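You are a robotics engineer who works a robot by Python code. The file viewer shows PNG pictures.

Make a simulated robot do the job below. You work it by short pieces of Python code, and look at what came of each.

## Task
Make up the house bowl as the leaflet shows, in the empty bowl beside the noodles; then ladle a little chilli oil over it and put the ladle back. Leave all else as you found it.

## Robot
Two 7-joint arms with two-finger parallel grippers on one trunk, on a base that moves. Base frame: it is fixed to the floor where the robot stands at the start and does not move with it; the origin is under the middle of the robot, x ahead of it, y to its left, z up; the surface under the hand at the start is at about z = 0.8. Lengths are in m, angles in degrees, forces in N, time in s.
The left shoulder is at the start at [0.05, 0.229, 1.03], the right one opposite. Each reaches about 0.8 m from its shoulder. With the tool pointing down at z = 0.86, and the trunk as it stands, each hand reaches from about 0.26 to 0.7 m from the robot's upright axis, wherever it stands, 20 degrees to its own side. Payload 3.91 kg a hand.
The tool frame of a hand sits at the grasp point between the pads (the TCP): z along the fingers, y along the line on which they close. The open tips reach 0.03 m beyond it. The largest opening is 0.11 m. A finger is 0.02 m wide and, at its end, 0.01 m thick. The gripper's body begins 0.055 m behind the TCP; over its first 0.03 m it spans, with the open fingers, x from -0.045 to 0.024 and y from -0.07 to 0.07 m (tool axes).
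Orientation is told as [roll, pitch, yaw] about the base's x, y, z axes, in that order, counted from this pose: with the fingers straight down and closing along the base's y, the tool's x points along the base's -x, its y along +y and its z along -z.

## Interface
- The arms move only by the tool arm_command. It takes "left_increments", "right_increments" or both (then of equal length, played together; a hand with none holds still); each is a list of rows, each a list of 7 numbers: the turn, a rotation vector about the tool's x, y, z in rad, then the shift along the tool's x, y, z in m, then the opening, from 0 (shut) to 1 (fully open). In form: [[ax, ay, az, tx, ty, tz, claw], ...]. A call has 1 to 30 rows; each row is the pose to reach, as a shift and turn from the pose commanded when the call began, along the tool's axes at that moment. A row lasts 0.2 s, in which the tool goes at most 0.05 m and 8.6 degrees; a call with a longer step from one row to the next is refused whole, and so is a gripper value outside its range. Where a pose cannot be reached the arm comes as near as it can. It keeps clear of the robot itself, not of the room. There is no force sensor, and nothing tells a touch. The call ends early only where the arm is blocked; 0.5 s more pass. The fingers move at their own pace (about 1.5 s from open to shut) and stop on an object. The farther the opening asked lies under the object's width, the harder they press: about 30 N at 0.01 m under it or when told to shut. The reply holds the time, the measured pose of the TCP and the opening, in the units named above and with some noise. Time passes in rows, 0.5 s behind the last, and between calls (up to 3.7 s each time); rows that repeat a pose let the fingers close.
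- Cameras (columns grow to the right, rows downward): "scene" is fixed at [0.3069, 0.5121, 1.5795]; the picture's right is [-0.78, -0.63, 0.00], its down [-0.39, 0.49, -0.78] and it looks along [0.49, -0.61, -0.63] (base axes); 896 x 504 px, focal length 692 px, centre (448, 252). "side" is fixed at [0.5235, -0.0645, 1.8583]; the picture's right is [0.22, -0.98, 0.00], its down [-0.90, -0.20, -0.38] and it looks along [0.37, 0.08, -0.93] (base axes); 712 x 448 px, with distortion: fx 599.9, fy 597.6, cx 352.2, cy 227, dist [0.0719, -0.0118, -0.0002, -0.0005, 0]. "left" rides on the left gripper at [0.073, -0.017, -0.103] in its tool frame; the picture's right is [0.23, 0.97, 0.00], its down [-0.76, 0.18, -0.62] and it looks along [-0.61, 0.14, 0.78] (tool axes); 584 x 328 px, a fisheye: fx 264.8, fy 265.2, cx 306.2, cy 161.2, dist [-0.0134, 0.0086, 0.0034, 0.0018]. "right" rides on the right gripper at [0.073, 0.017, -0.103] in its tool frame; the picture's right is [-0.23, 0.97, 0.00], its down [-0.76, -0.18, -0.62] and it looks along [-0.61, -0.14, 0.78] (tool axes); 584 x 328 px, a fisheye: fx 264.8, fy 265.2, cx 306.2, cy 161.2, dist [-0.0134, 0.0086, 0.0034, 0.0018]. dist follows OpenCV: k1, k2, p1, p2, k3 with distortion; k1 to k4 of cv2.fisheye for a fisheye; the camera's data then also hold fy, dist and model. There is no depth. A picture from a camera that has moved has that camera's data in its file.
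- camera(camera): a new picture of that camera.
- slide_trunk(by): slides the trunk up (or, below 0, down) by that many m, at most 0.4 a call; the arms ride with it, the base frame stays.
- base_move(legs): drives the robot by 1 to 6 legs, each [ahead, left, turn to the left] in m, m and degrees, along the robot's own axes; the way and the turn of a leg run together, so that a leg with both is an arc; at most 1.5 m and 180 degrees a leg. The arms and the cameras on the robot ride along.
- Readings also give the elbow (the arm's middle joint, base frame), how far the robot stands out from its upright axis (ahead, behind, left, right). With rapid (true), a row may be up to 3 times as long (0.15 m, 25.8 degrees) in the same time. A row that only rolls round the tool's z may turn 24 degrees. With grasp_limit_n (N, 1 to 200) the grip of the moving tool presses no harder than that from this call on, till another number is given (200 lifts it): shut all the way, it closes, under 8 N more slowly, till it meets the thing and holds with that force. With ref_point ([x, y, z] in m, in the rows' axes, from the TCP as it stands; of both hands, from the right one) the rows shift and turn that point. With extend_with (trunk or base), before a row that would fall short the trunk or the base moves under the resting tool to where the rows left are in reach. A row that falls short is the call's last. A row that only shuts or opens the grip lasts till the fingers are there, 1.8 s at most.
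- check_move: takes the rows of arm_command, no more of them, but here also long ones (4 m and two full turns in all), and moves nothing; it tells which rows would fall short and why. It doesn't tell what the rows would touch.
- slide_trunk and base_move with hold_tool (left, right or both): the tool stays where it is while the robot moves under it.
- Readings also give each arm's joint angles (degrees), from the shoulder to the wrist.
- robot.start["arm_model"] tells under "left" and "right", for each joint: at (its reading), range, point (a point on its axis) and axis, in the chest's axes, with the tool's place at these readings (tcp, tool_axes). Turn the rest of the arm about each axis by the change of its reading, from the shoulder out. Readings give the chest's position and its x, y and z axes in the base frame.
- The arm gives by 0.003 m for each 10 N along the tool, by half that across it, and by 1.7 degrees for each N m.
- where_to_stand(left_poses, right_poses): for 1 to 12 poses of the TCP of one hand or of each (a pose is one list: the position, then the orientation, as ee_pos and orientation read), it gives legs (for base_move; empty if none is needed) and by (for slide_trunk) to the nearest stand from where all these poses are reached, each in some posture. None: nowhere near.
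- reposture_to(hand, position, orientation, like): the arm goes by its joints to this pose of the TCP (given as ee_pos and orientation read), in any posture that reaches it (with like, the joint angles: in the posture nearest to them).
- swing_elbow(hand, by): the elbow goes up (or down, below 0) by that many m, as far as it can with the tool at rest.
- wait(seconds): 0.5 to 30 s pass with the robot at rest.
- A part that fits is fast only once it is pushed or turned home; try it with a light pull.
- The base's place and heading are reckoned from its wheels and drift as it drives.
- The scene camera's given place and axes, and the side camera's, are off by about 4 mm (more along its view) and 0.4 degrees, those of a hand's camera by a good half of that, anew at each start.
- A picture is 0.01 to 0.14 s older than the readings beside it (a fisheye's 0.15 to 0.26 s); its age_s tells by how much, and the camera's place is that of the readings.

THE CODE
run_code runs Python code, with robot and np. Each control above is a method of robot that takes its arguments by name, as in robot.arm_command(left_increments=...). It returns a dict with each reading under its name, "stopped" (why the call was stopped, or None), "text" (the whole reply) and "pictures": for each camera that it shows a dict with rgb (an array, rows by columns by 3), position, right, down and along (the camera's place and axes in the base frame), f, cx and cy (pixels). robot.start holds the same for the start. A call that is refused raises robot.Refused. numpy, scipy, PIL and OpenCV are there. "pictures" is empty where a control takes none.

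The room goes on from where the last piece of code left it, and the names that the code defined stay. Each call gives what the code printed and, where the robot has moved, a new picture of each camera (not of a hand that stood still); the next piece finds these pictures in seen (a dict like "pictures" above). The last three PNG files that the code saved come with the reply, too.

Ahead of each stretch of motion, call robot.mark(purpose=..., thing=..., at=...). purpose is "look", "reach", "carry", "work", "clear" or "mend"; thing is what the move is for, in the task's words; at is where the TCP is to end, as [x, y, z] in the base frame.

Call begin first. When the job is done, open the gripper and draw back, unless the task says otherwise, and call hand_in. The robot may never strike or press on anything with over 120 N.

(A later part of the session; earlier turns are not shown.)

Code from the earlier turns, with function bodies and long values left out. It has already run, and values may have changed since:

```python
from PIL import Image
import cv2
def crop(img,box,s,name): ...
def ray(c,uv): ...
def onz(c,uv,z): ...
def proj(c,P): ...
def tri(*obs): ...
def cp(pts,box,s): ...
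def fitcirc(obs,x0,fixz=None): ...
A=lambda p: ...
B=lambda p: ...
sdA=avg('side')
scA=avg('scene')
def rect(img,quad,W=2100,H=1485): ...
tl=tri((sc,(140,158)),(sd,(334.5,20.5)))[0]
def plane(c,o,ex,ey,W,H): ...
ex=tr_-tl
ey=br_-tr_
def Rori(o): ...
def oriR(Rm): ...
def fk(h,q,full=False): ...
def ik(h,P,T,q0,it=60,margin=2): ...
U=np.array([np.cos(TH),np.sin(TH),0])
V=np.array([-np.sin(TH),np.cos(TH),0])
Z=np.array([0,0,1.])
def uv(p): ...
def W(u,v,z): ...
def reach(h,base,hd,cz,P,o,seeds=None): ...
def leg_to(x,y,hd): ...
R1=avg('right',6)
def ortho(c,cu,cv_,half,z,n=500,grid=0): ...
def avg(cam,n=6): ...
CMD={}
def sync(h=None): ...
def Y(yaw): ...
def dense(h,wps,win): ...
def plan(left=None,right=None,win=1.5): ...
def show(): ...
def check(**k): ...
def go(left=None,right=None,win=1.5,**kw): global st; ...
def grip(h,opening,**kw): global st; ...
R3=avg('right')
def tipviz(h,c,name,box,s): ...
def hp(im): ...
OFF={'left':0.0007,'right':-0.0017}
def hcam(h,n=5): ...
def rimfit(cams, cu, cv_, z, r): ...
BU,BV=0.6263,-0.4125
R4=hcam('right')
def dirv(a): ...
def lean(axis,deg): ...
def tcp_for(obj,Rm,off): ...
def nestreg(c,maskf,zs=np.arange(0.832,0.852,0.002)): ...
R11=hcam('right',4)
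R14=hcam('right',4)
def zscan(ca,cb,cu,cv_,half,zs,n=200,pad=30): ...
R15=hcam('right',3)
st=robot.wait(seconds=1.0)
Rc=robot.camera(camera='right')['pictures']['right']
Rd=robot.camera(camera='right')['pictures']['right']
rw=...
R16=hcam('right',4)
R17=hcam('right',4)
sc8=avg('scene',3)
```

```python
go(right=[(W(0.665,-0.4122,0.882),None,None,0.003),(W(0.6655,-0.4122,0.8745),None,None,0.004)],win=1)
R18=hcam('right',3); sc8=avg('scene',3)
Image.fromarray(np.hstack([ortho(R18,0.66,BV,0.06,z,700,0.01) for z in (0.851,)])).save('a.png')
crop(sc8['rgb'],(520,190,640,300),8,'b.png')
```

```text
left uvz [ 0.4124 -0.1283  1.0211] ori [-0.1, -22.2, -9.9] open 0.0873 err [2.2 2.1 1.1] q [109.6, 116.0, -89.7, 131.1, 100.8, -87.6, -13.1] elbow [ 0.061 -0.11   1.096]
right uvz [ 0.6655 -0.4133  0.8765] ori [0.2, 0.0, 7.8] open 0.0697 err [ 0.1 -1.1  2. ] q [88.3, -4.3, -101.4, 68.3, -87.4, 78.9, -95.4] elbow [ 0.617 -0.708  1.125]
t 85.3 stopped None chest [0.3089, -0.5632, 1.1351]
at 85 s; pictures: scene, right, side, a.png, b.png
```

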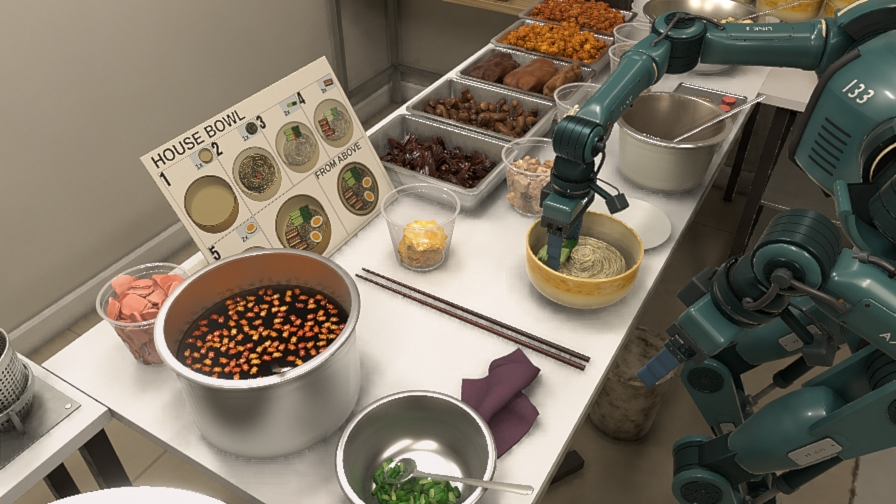

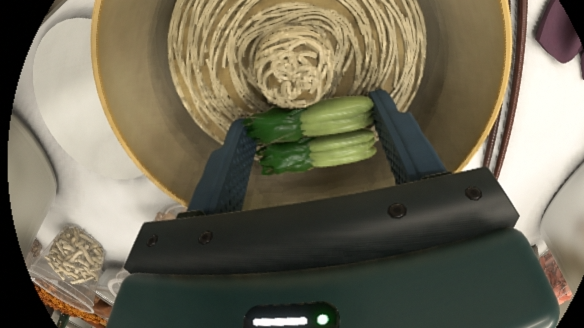

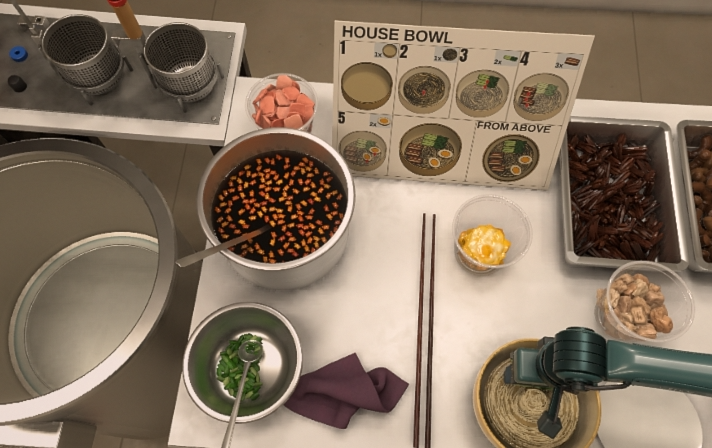

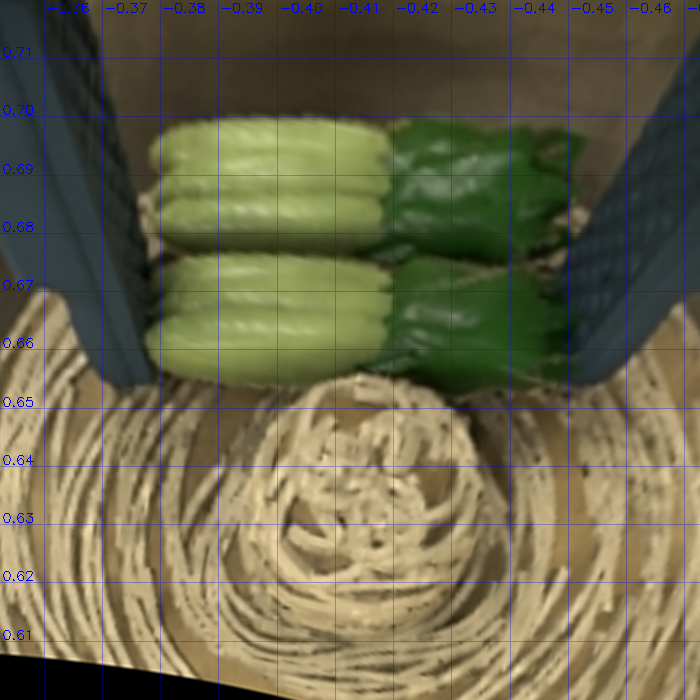

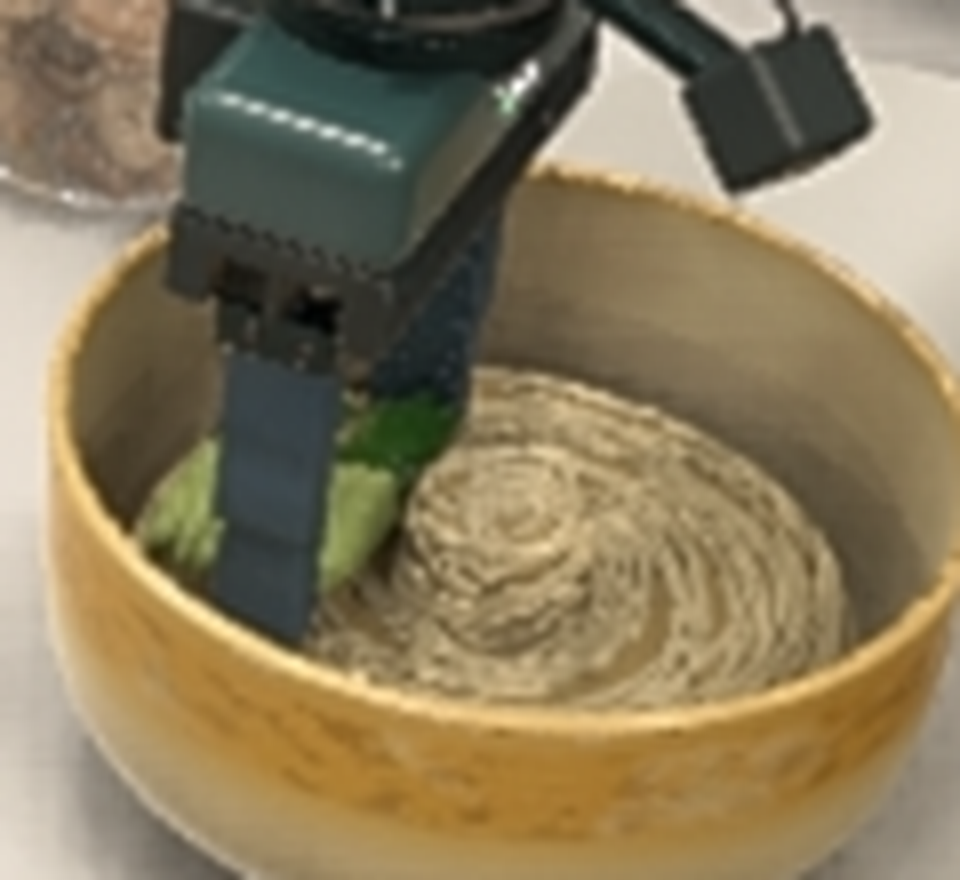

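```python
P=CMD['right'][0].copy()
robot.mark(purpose='clear',thing='second green',at=[float(x) for x in P+0.07*Z])
grip('right',0.079)
go(right=[(P+0.02*Z,None,None,0.015),(P+0.075*Z-0.01*U,None,None,0.035)])
R19=hcam('right',3)
Image.fromarray(ortho(R19,0.64,BV,0.1,0.85,700,0.02)).save('a.png')
o=tl+ex*0.64+ey*0.57; o2=tl+ex*0.28+ey*0.55
Image.fromarray(np.vstack([np.hstack([plane(c,oo,ex*0.32,ey*0.45,700,700) for c in (sdA,scA)]) for oo in (o,o2)])).save('b.png')
```

```text
left uvz [ 0.4126 -0.1281  1.0209] ori [-0.1, -22.1, -9.9] open 0.0873 err [2.4 2.3 0.9] q [109.6, 116.0, -89.6, 131.1, 100.8, -87.6, -13.1] elbow [ 0.057 -0.11   1.096]
right uvz [ 0.6644 -0.4135  0.8737] ori [0.0, -0.1, 7.8] open 0.0794 err [-0.9 -1.4 -0.8] q [88.2, -4.4, -101.6, 68.2, -87.5, 78.7, -95.3] elbow [ 0.617 -0.705  1.122]
t 86.1 stopped None chest [0.3092, -0.563, 1.1349]
left uvz [ 0.4126 -0.1282  1.0209] ori [-0.1, -22.1, -9.9] open 0.0873 err [2.4 2.2 0.9] q [109.6, 116.0, -89.6, 131.1, 100.8, -87.6, -13.1] elbow [ 0.057 -0.11   1.096]
right uvz [ 0.6538 -0.4129  0.95  ] ori [0.0, -0.2, 7.8] open 0.0794 err [-1.6 -0.9  0.5] q [95.4, -3.2, -96.4, 72.3, -83.0, 85.3, -92.9] elbow [ 0.618 -0.711  1.162]
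t 87.5 stopped None chest [0.3092, -0.563, 1.1349]
at 87 s; pictures: scene, right, side, a.png, b.png
```

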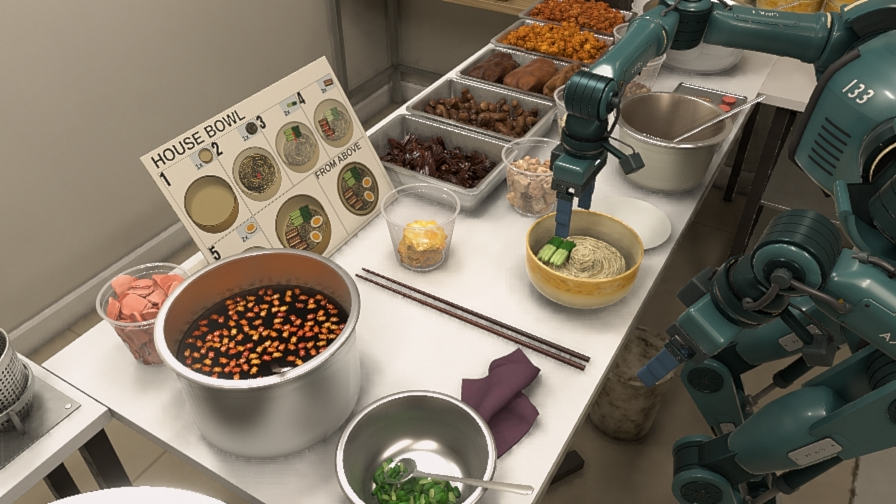

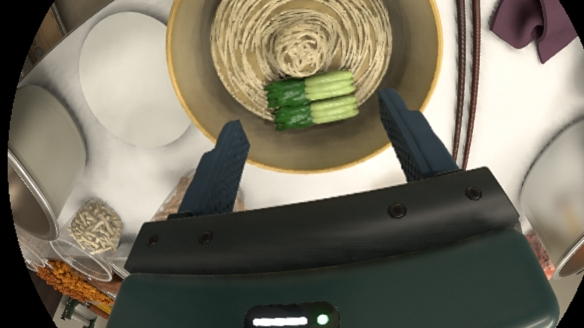

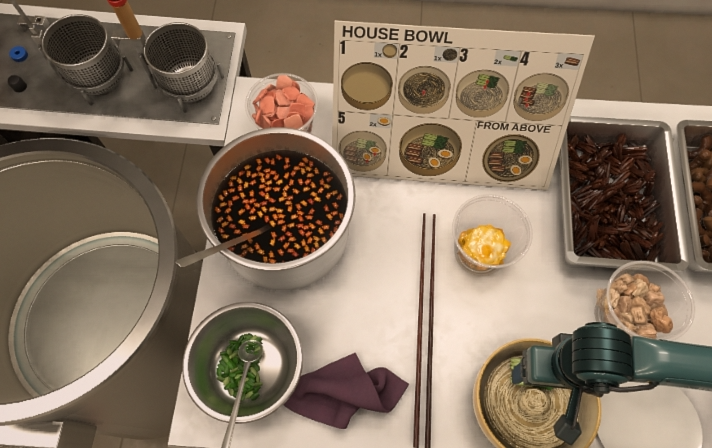

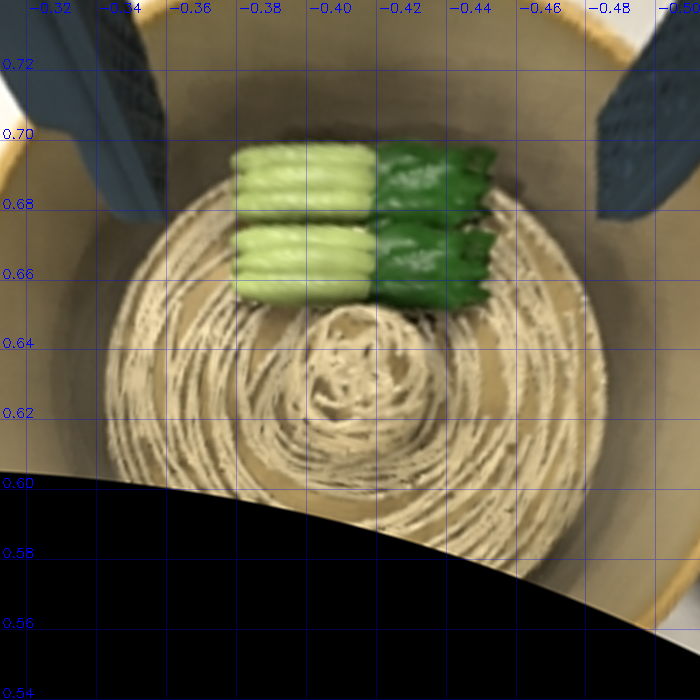

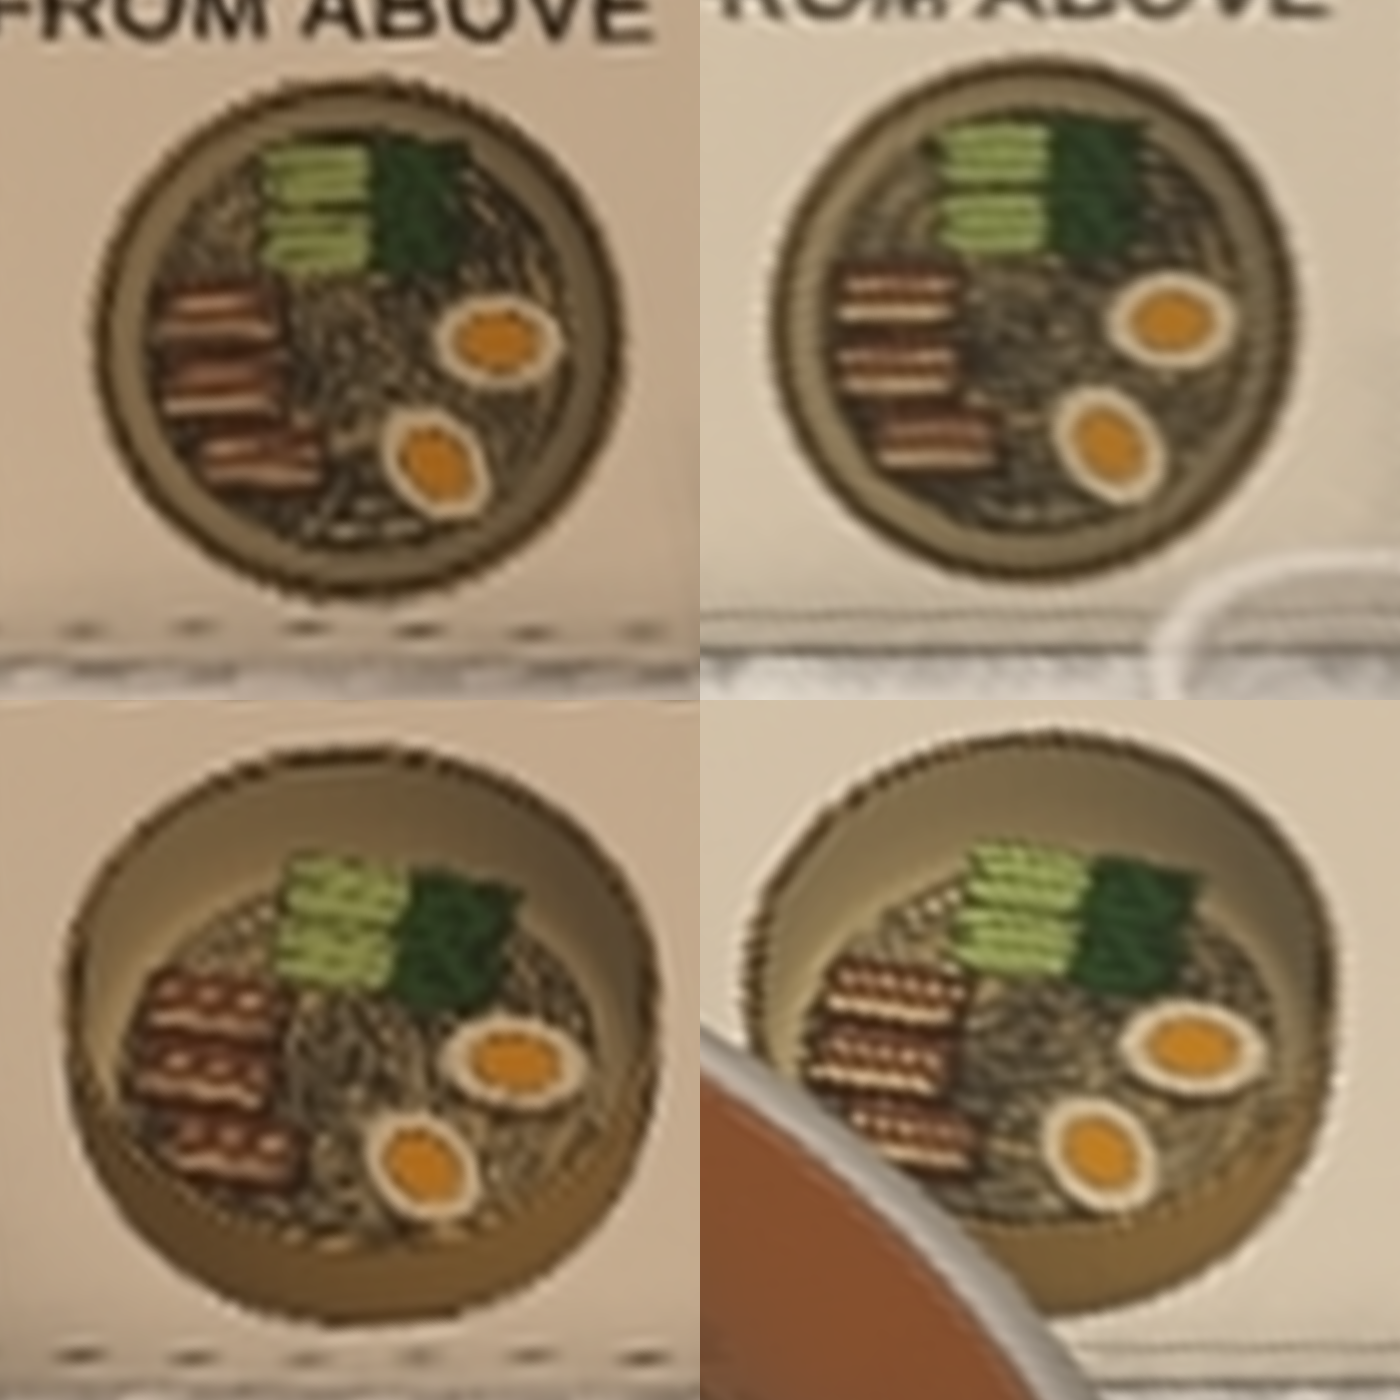

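```python
def blob(c,cu,cv_,z,kind,half=0.035,n=350,viz=None):
    im=ortho(c,cu,cv_,half,z,n).astype(int); r,g,b=im[...,0],im[...,1],im[...,2]; k=2*half/(n-1)
    if kind=='pork': m=((r-b)>0.27*r)&(r>25)&(r>g*1.1)
    else: m=((r-b)>0.55*r)&(r>120)
    m=cv2.morphologyEx(m.astype(np.uint8),cv2.MORPH_CLOSE,np.ones((9,9),np.uint8))
    nl,lab,stt,cen=cv2.connectedComponentsWithStats(m)
    i=1+np.argmin([np.hypot(*(cen[j]-n/2))+(1e3 if stt[j,4]<1500 else 0) for j in range(1,nl)])
    ys,xs=np.nonzero(lab==i); P=np.c_[cu+half-ys*k,cv_+half-xs*k]; mu=P.mean(0); w,vv=np.linalg.eigh(np.cov((P-mu).T))
    ang=np.degrees(np.arctan2(vv[1,1],vv[0,1])); ang=(ang+90)%180-90
    return mu.round(4),round(float(ang),1),(np.sqrt(w[::-1]*(12 if kind=='pork' else 16))).round(4)
Rd['position']=Rd['position']+OFF['right']*Y(-135)[:,1]
for nm,(cu,cv_) in dict(p1=(0.664,-1.062),p2=(0.584,-1.096),p3=(0.636,-1.177)).items():
    for cn,c in dict(R3=R3,R14=R14,Rd=Rd,R4=R4).items():
        try: print(nm,cn,blob(c,cu,cv_,0.811,'pork'))
        except Exception as e: pass
for nm,(cu,cv_) in dict(e1=(0.671,-0.998),e2=(0.65,-1.128)).items():
    for cn,c in dict(R3=R3,R14=R14,Rd=Rd,R11=R11,R15=R15).items():
        try: print(nm,cn,blob(c,cu,cv_,0.821,'egg'))
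        except Exception as e: pass
```

```text
p1 R3 (array([ 0.6636, -1.062 ]), -48.7, array([0.0457, 0.023 ]))
p1 R14 (array([ 0.6628, -1.0608]), -49.1, array([0.0458, 0.0246]))
p1 Rd (array([ 0.6625, -1.0603]), -49.1, array([0.0454, 0.0241]))
p2 R3 (array([ 0.5842, -1.0969]), 34.3, array([0.0463, 0.0246]))
p2 R14 (array([ 0.5874, -1.0882]), 16.6, array([0.0479, 0.0185]))
p2 Rd (array([ 0.5987, -1.084 ]), -51.9, array([0.0227, 0.0097]))
p3 R3 (array([ 0.6355, -1.187 ]), 1.3, array([0.0454, 0.027 ]))
p3 R14 (array([ 0.6354, -1.1854]), 2.6, array([0.0462, 0.0284]))
p3 Rd (array([ 0.6405, -1.1848]), 11.7, array([0.0349, 0.0278]))
p3 R4 (array([ 0.6361, -1.188 ]), 2.1, array([0.0467, 0.0245]))
e1 R3 (array([ 0.6692, -0.9983]), -88.7, array([0.0263, 0.0201]))
e1 R14 (array([ 0.6671, -0.9968]), -88.2, array([0.0274, 0.0201]))
e1 Rd (array([ 0.663 , -1.0006]), -61.7, array([0.0245, 0.0102]))
e1 R11 (array([ 0.6604, -0.9987]), -80.6, array([0.0179, 0.0032]))
e1 R15 (array([ 0.6637, -0.9985]), -77.6, array([0.0258, 0.0085]))
e2 R3 (array([ 0.6482, -1.1348]), 71.9, array([0.027 , 0.0201]))
e2 R14 (array([ 0.647 , -1.1337]), 73.0, array([0.0271, 0.0201]))
e2 Rd (array([ 0.6467, -1.1329]), 73.4, array([0.0271, 0.0201]))
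e2 R11 (array([ 0.6484, -1.1341]), 73.4, array([0.028 , 0.0207]))
e2 R15 (array([ 0.6488, -1.1324]), 72.7, array([0.0277, 0.0205]))
at 87 s; pictures: none, as the robot has not moved
```

```python
def to_tray(u,v,yaw,op,zg,Rm=None,hover=None):
    y0=oriR(CMD['right'][1])[2]-7.8
    while y0>75: y0-=360
    Rm=Y(yaw) if Rm is None else Rm
    rw=[(W(0.655,-0.58,1.005),Y(y0+(yaw-y0)*0.22),op/0.11),(W(0.64,-0.96,1.005),Y(y0+(yaw-y0)*0.85),None),(W(u,min(v,-1.035),0.94),Rm,None),(W(u,v,zg+0.03),None,None,0.035)]
    if not hover: rw.append((W(u,v,zg),None,None,0.012))
    return rw
c=W(0.5842,-1.0962,0)-0.005*dirv(34); cu,cv_,_=uv(c)
robot.mark(purpose='reach',thing='first pork slice',at=[float(x) for x in W(cu,cv_,0.8355)])
go(right=to_tray(cu,cv_,-146,0.04,0.8360))
R20=hcam('right',3); print(blob(R20,0.584,-1.096,0.811,'pork'))
```

```text
left uvz [ 0.4125 -0.1282  1.0212] ori [-0.1, -22.2, -9.9] open 0.0873 err [2.3 2.2 1.2] q [108.5, 115.6, -87.8, 130.8, 101.8, -87.9, -12.9] elbow [ 0.062 -0.106  1.094]
right uvz [ 0.5787 -1.1     0.8341] ori [0.0, -0.1, -137.8] open 0.04 err [-1.2 -1.2 -1.9] q [108.1, 114.3, -120.6, 106.1, -101.1, 78.8, -27.3] elbow [ 0.287 -1.118  1.085]
t 93.1 stopped None chest [0.3084, -0.5632, 1.1303]
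(array([ 0.5863, -1.0961]), 32.5, array([0.0472, 0.024 ]))
at 93 s; pictures: scene, right, side
```

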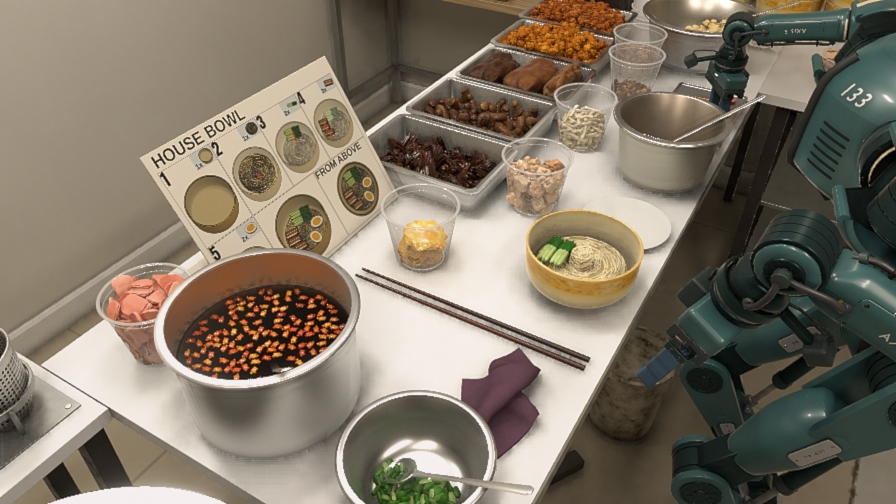

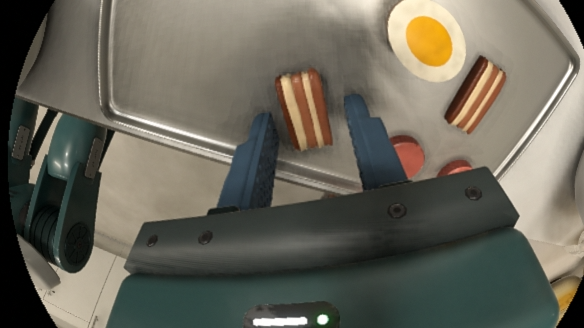

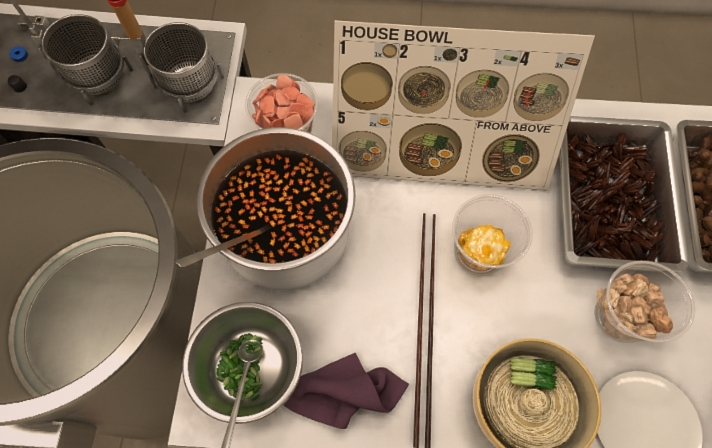

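```python
def lift_carry(yaw1,Pend,Rend,minopen,yaw0,thing,at):
    robot.mark(purpose='carry',thing=thing,at=[float(x) for x in at])
    P=CMD['right'][0].copy(); u0,v0,_=uv(P)
    go(right=[(P+0.02*Z+0.002*(-V),None,None,0.012),(W(u0,min(v0,-1.035),0.91),None,None,0.03),(W(0.63,min(v0+0.06,-1.02),0.995),Y(yaw0+(yaw1-yaw0)*0.15),None,0.04)],win=2)
    if st['right_opening']<minopen: print('LOST'); return False
    pu,pv,_=uv(Pend)
    go(right=[(W(0.64,-0.93,1.005),Y(yaw0+(yaw1-yaw0)*0.3),None,0.042),(W(0.645,-0.62,1.005),Y(yaw0+(yaw1-yaw0)*0.8),None,0.042),(W(pu+0.005,pv-0.03,0.96),Rend,None,0.042),(Pend,Rend,None,0.025)],win=2)
    return True
grip('right',0.0,grasp_limit_n=10)
NU,NV=0.629,-0.414
R3p=lean(V,5)@Y(-90)
T3=tcp_for(W(NU-0.0445,NV+0.035,0.846),R3p,(0.0085,0,0.0255))
lift_carry(-90,T3+0.04*Z,R3p,0.015,-146,'first pork slice',T3)
R21=hcam('right',3)
Image.fromarray(np.hstack([ortho(R21,0.62,-0.40,0.1,z,700,0.02) for z in (0.8405,0.886)])).save('a.png')
```

```text
left uvz [ 0.4126 -0.1281  1.0209] ori [-0.1, -22.2, -9.9] open 0.0873 err [2.4 2.3 0.9] q [108.5, 115.6, -87.9, 130.8, 101.7, -87.9, -12.9] elbow [ 0.062 -0.106  1.094]
right uvz [ 0.5788 -1.1     0.8343] ori [0.0, 0.0, -138.3] open 0.0217 err [-1.1 -1.2 -1.7] q [108.0, 114.3, -120.6, 106.1, -101.1, 78.7, -26.9] elbow [ 0.288 -1.118  1.086]
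t 94.7 stopped None chest [0.3084, -0.5631, 1.1304]
left uvz [ 0.4127 -0.1281  1.0209] ori [-0.1, -22.2, -9.9] open 0.0873 err [2.5 2.3 0.9] q [108.4, 115.8, -88.2, 131.0, 101.4, -87.5, -13.1] elbow [ 0.061 -0.108  1.095]
right uvz [ 0.6295 -1.0403  0.9937] ori [0.2, 0.2, -130.0] open 0.0217 err [-0.3 -1.3 -1.3] q [112.3, 102.4, -98.8, 109.8, -90.1, 103.6, -22.3] elbow [ 0.345 -1.123  1.112]
t 96.9 stopped None chest [0.3083, -0.5628, 1.1338]
left uvz [ 0.4127 -0.1282  1.0209] ori [-0.1, -22.1, -9.9] open 0.0873 err [2.5 2.2 0.9] q [107.5, 115.8, -87.7, 131.0, 101.6, -87.1, -13.2] elbow [ 0.061 -0.111  1.098]
right uvz [ 0.5877 -0.3879  0.9127] ori [-4.9, 0.1, -82.4] open 0.0217 err [ 1.  -0.3  1.3] q [94.1, -8.5, -101.0, 74.9, -77.9, 79.4, 3.8] elbow [ 0.607 -0.685  1.148]
t 101.1 stopped None chest [0.3083, -0.5628, 1.134]
at 101 s; pictures: scene, right, side, a.png
```

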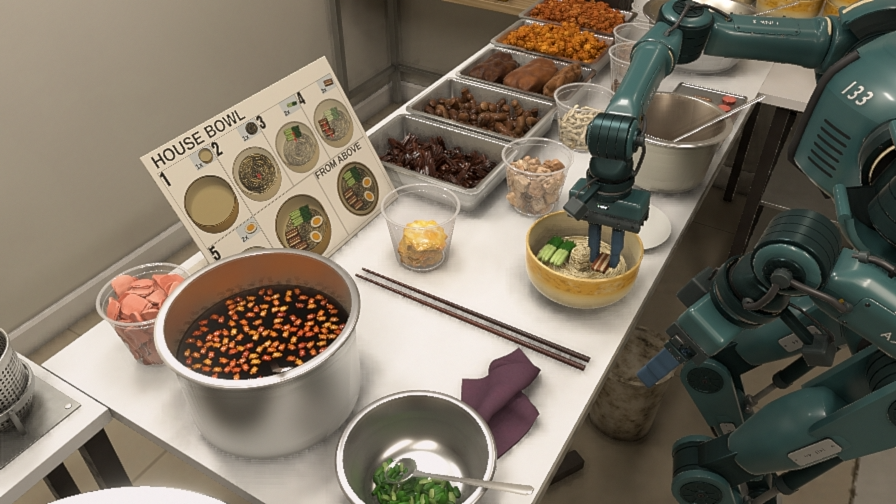

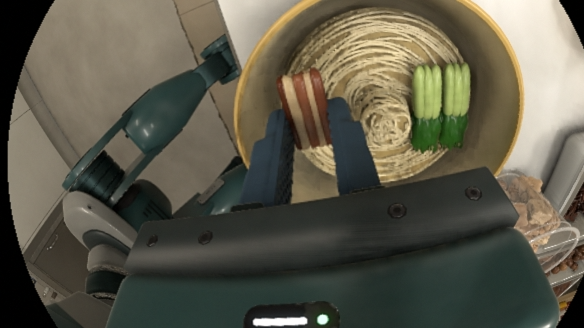

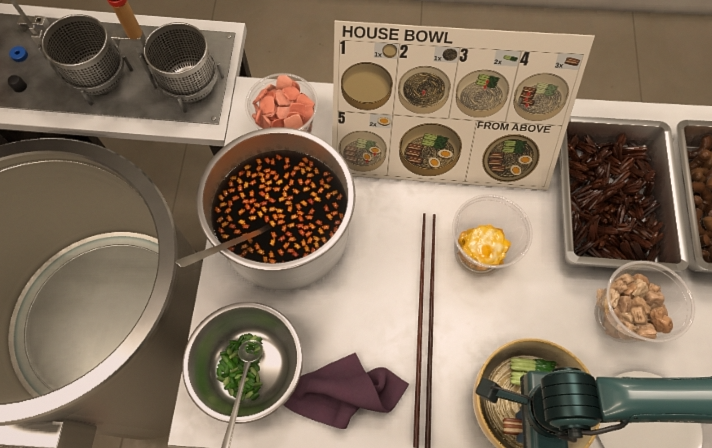

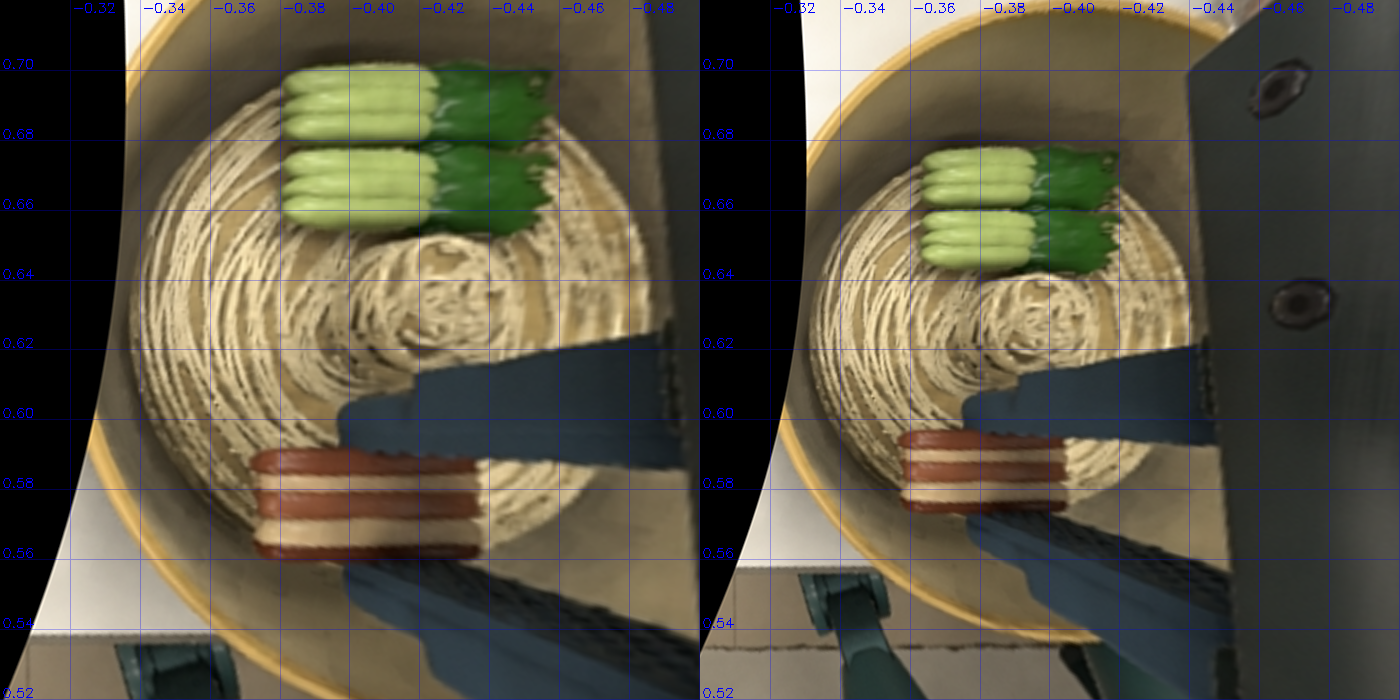

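```python
def setdown(T,op,thing,up=0.07):
    go(right=[(T+0.008*Z,None,None,0.018),(T,None,None,0.006)])
    Rm=CMD['right'][1]
    robot.mark(purpose='clear',thing=thing,at=[float(x) for x in T-up*Rm[:,2]])
    grip('right',op)
    go(right=[(T-0.02*Rm[:,2],None,None,0.015),(T-up*Rm[:,2],None,None,0.035)])
T=T3+0.0025*Z+0.001*V
setdown(T,0.031,'first pork slice')
R22=hcam('right',3)
print(blob(R22,0.585,-0.378,0.849,'pork',half=0.03))
Image.fromarray(np.hstack([ortho(R22,0.62,-0.40,0.1,z,800,0.02) for z in (0.849,)])).save('a.png')
```

```text
left uvz [ 0.4124 -0.1284  1.0211] ori [-0.1, -22.2, -9.9] open 0.0873 err [2.2 2.  1.1] q [107.5, 115.8, -87.7, 131.0, 101.5, -87.0, -13.2] elbow [ 0.061 -0.111  1.098]
right uvz [ 0.588  -0.3885  0.8743] ori [-4.8, 0.1, -82.3] open 0.0212 err [ 1.6 -1.8  0.4] q [90.6, -9.1, -103.9, 74.1, -80.5, 76.3, 3.8] elbow [ 0.607 -0.681  1.129]
t 102.4 stopped None chest [0.308, -0.5631, 1.1341]
left uvz [ 0.4122 -0.1284  1.0211] ori [-0.1, -22.2, -9.9] open 0.0873 err [2.  1.9 1.1] q [107.5, 115.9, -87.7, 131.0, 101.5, -87.0, -13.2] elbow [ 0.058 -0.108  1.099]
right uvz [ 0.5876 -0.3881  0.8746] ori [-4.5, 0.2, -82.3] open 0.0312 err [ 1.1 -1.5  0.7] q [90.7, -9.2, -104.0, 74.3, -80.8, 76.2, 4.1] elbow [ 0.608 -0.681  1.132]
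t 103.0 stopped None chest [0.3079, -0.5632, 1.134]
left uvz [ 0.4126 -0.1281  1.021 ] ori [-0.1, -22.2, -9.9] open 0.0873 err [2.4 2.3 1. ] q [107.5, 115.8, -87.7, 131.0, 101.6, -87.1, -13.2] elbow [ 0.063 -0.11   1.099]
right uvz [ 0.592  -0.389   0.9442] ori [-4.7, 0.0, -82.4] open 0.0314 err [-0.5 -2.6  0.6] q [97.0, -7.7, -98.4, 75.2, -76.0, 82.4, 3.5] elbow [ 0.607 -0.688  1.167]
t 104.5 stopped None chest [0.3083, -0.5628, 1.134]
(array([ 0.5851, -0.3781]), 35.7, array([0.0603, 0.0598]))
at 104 s; pictures: scene, right, side, a.png
```

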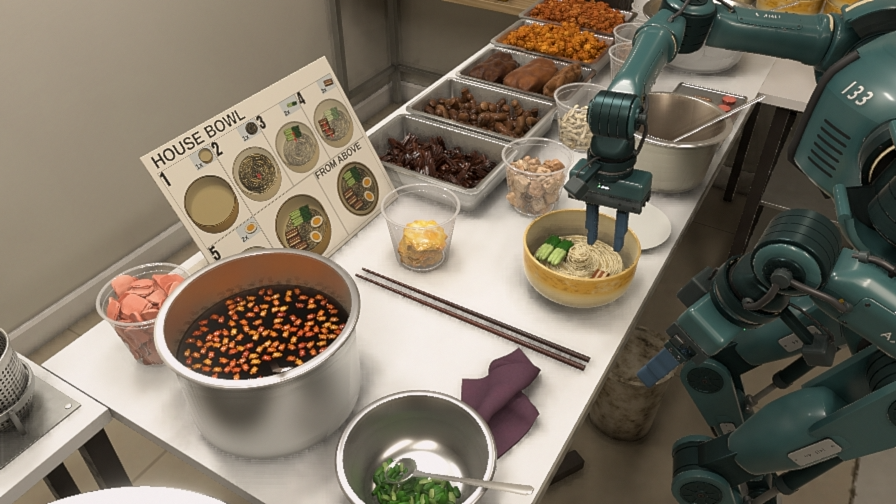

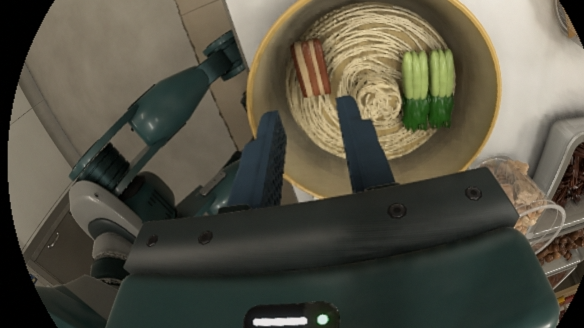

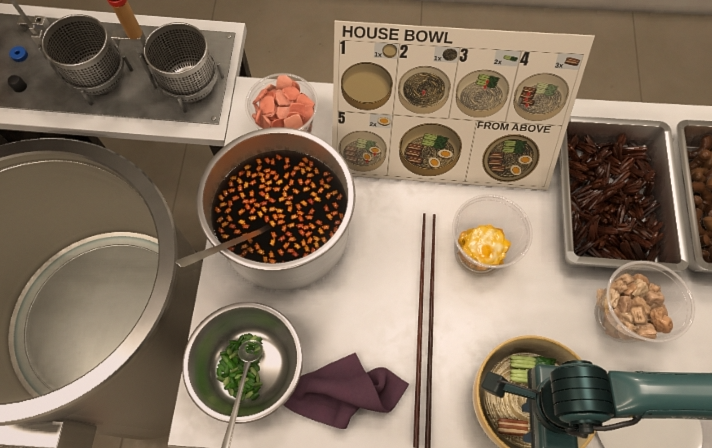

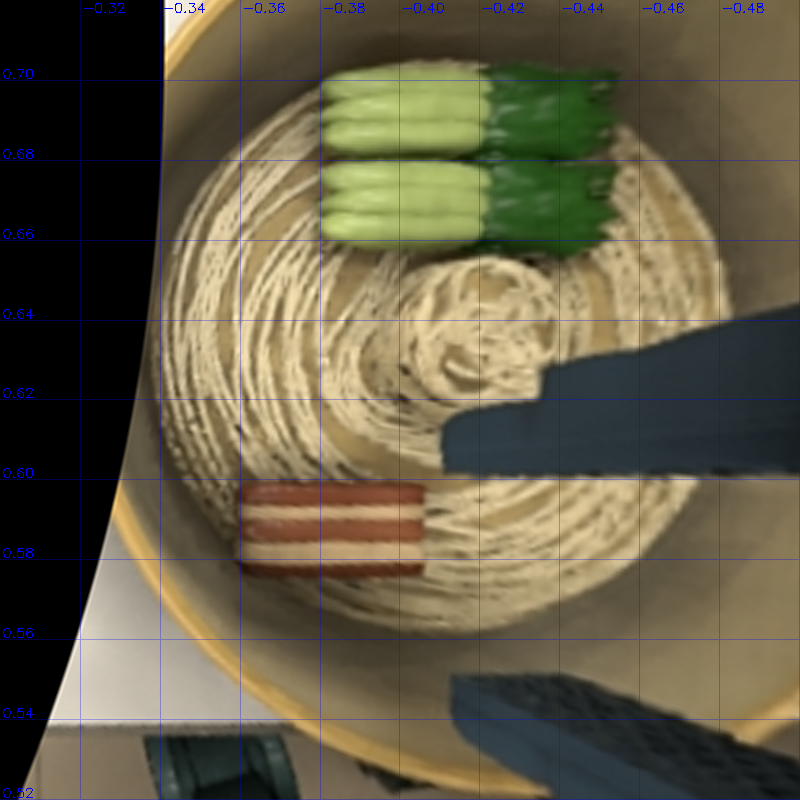

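```python
robot.mark(purpose='reach',thing='second pork slice',at=[float(x) for x in W(0.6365,-1.1875,0.836)])
rw=to_tray(0.6365,-1.1875,-178,0.036,0.8365)
rw[2]=(W(0.6365,-1.16,0.95),Y(-176),None)
print(len(plan(right=rw)[0]['right']))
go(right=rw)
R23=hcam('right',3); print(blob(R23,0.636,-1.187,0.811,'pork'))
```

```text
25
left uvz [ 0.4127 -0.1282  1.021 ] ori [-0.1, -22.2, -9.9] open 0.0873 err [2.5 2.2 1. ] q [108.2, 115.6, -87.6, 130.8, 101.8, -87.8, -12.9] elbow [ 0.06  -0.105  1.094]
right uvz [ 0.6366 -1.1888  0.834 ] ori [-0.1, 0.2, -168.3] open 0.0361 err [ 0.2 -1.3 -2.5] q [106.4, 100.4, -122.3, 77.6, -89.2, 73.4, -13.9] elbow [ 0.359 -1.121  1.11 ]
t 109.8 stopped None chest [0.3084, -0.5617, 1.1302]
(array([ 0.6378, -1.1879]), 1.7, array([0.0467, 0.0234]))
at 110 s; pictures: scene, right, side
```

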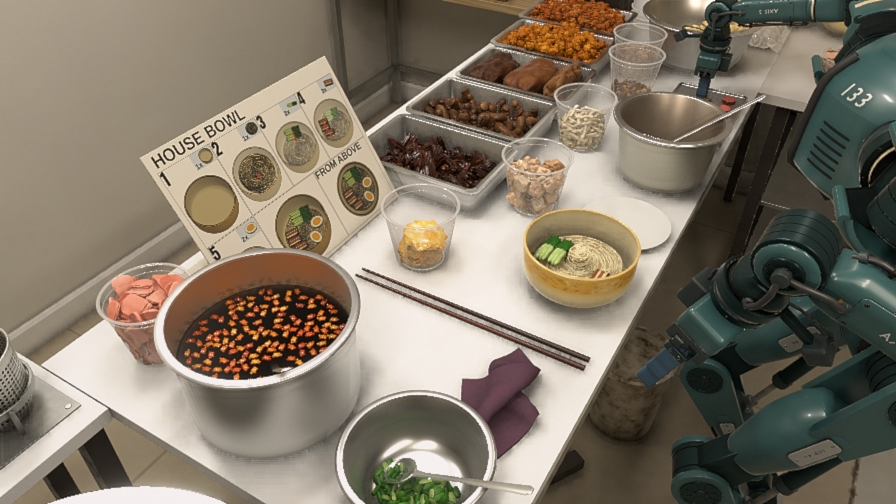

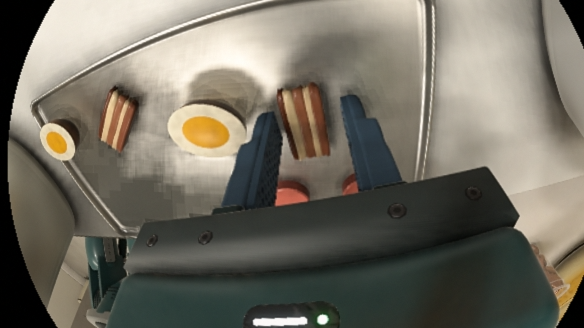

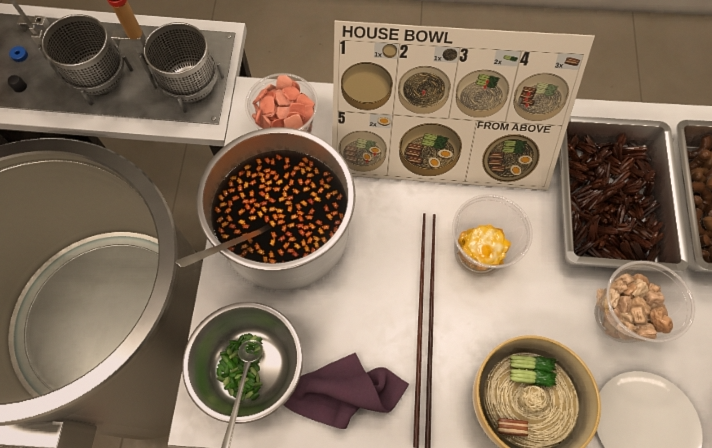

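```python
grip('right',0.0)
NU,NV=0.634,-0.412
R2p=lean(V,14)@Y(-90)
T2=tcp_for(W(0.6145,NV+0.048,0.855),R2p,(0.001,0,0.025))
lift_carry(-90,T2+0.035*Z,R2p,0.015,-178,'second pork slice',T2)
R24=hcam('right',3)
Image.fromarray(np.hstack([ortho(R24,0.62,-0.40,0.1,z,700,0.02) for z in (0.849,0.892)])).save('a.png')
```

```text
left uvz [ 0.4126 -0.1282  1.0209] ori [-0.1, -22.2, -9.9] open 0.0873 err [2.4 2.2 0.9] q [108.2, 115.6, -87.6, 130.8, 101.8, -87.8, -12.9] elbow [ 0.06  -0.105  1.094]
right uvz [ 0.6365 -1.1888  0.8341] ori [-0.1, 0.2, -168.3] open 0.0216 err [ 0.1 -1.3 -2.4] q [106.4, 100.5, -122.3, 77.6, -89.2, 73.4, -13.9] elbow [ 0.359 -1.121  1.11 ]
t 111.4 stopped None chest [0.3084, -0.5617, 1.1302]
left uvz [ 0.4127 -0.1281  1.0209] ori [-0.1, -22.1, -9.9] open 0.0873 err [2.5 2.3 0.9] q [108.2, 115.5, -87.4, 130.8, 101.9, -88.0, -12.9] elbow [ 0.06  -0.104  1.093]
right uvz [ 0.6284 -1.1288  0.9954] ori [0.2, -0.2, -156.9] open 0.0213 err [-1.4 -1.5  0.4] q [110.9, 104.3, -95.5, 95.1, -94.0, 105.3, -12.8] elbow [ 0.339 -1.122  1.104]
t 113.6 stopped None chest [0.3077, -0.5626, 1.1298]
left uvz [ 0.4127 -0.1282  1.0209] ori [-0.1, -22.2, -9.9] open 0.0873 err [2.5 2.2 0.9] q [108.4, 115.6, -87.7, 130.8, 101.8, -87.9, -12.9] elbow [ 0.059 -0.106  1.094]
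right uvz [ 0.6214 -0.3672  0.9176] ori [-13.9, 0.1, -82.2] open 0.0213 err [ 1.2 -2.1  3.3] q [89.0, -13.9, -95.2, 54.3, -74.1, 87.8, -10.5] elbow [ 0.593 -0.66   1.124]
t 118.4 stopped None chest [0.308, -0.5624, 1.1313]
at 118 s; pictures: scene, right, side, a.png
```

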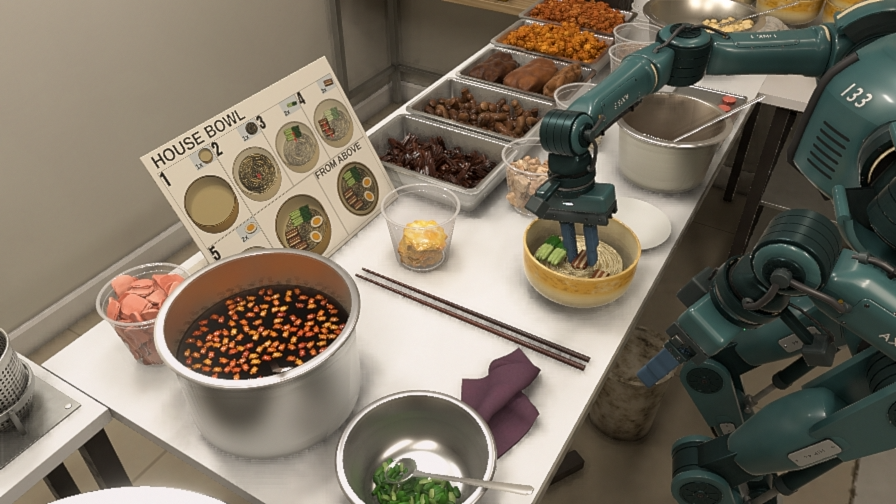

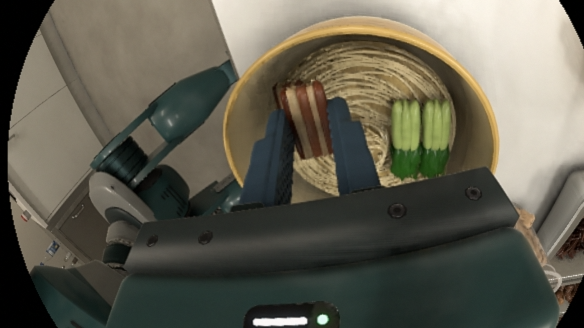

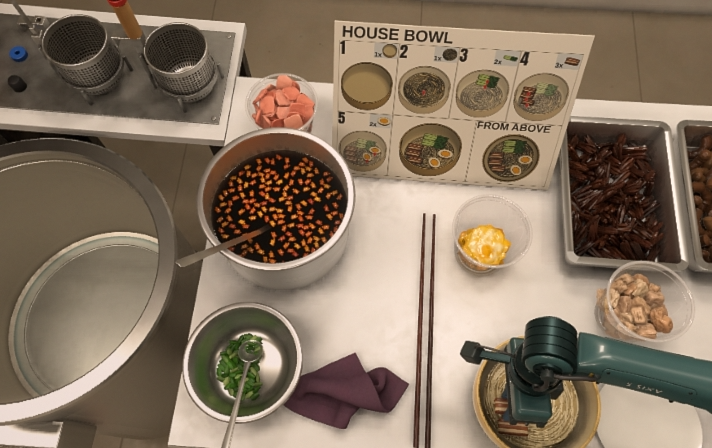

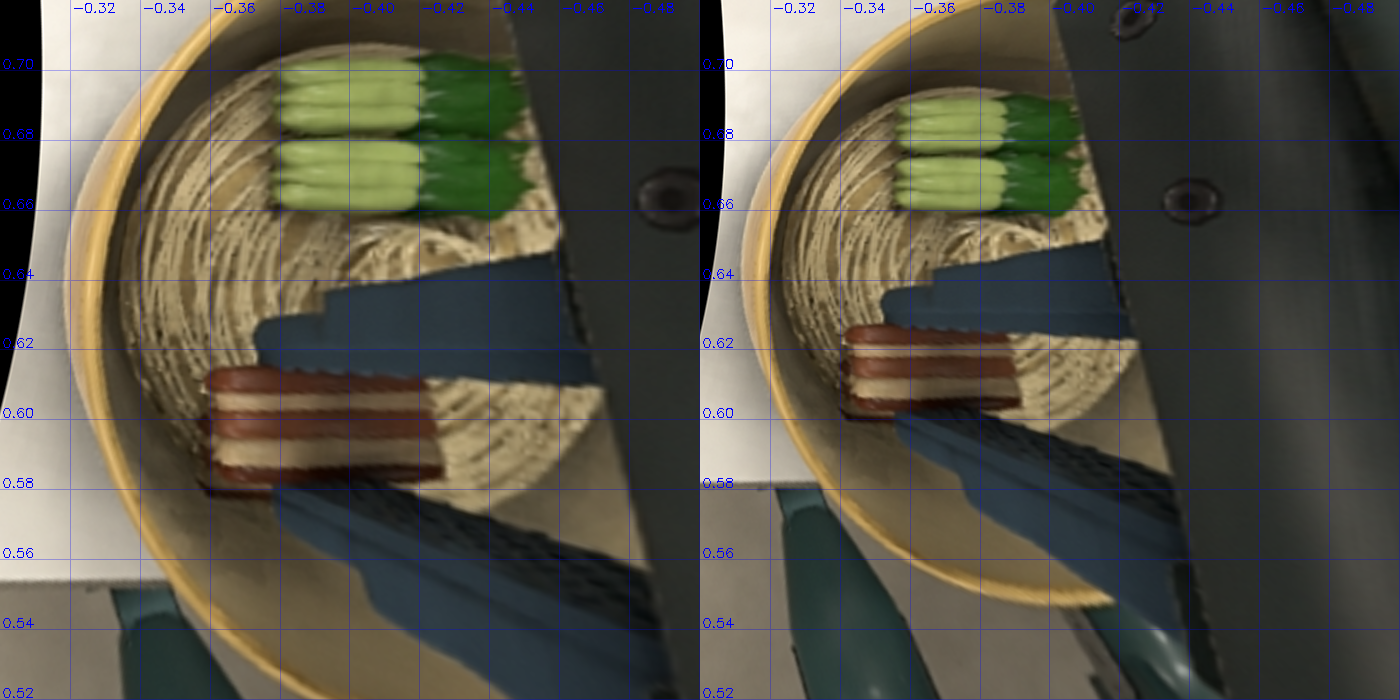

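```python
setdown(T2+0.001*V+0.0005*U-0.0005*Z,0.028,'second pork slice')
R25=hcam('right',3)
Image.fromarray(np.hstack([ortho(R25,0.62,-0.40,0.1,z,800,0.02) for z in (0.851,)])).save('a.png')
```

```text
left uvz [ 0.4126 -0.1282  1.0209] ori [-0.1, -22.2, -9.9] open 0.0873 err [2.4 2.2 0.9] q [108.4, 115.6, -87.7, 130.8, 101.8, -87.9, -12.9] elbow [ 0.059 -0.106  1.094]
right uvz [ 0.6202 -0.3662  0.8788] ori [-13.9, 0.1, -82.3] open 0.0213 err [-0.5 -2.3  0. ] q [85.3, -14.8, -97.5, 52.3, -76.0, 84.8, -12.0] elbow [ 0.592 -0.656  1.107]
t 119.8 stopped None chest [0.308, -0.5624, 1.1313]
left uvz [ 0.4126 -0.1282  1.0209] ori [-0.1, -22.2, -9.9] open 0.0873 err [2.4 2.2 0.9] q [108.4, 115.6, -87.7, 130.8, 101.8, -87.9, -12.9] elbow [ 0.059 -0.106  1.094]
right uvz [ 0.62   -0.3661  0.879 ] ori [-13.9, 0.1, -82.3] open 0.0284 err [-0.7 -2.3  0.2] q [85.3, -14.8, -97.5, 52.3, -76.0, 84.9, -12.0] elbow [ 0.592 -0.656  1.107]
t 120.6 stopped None chest [0.3079, -0.5625, 1.1313]
left uvz [ 0.4126 -0.1281  1.0209] ori [-0.1, -22.2, -9.9] open 0.0873 err [2.4 2.3 0.9] q [108.4, 115.6, -87.7, 130.8, 101.8, -87.9, -12.9] elbow [ 0.059 -0.106  1.094]
right uvz [ 0.6373 -0.3655  0.9467] ori [-13.9, 0.1, -82.3] open 0.0285 err [-0.5 -1.6  0. ] q [91.8, -15.2, -93.2, 48.9, -72.7, 91.6, -13.8] elbow [ 0.592 -0.652  1.139]
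t 122.0 stopped None chest [0.308, -0.5624, 1.1313]
at 122 s; pictures: scene, right, side, a.png
```

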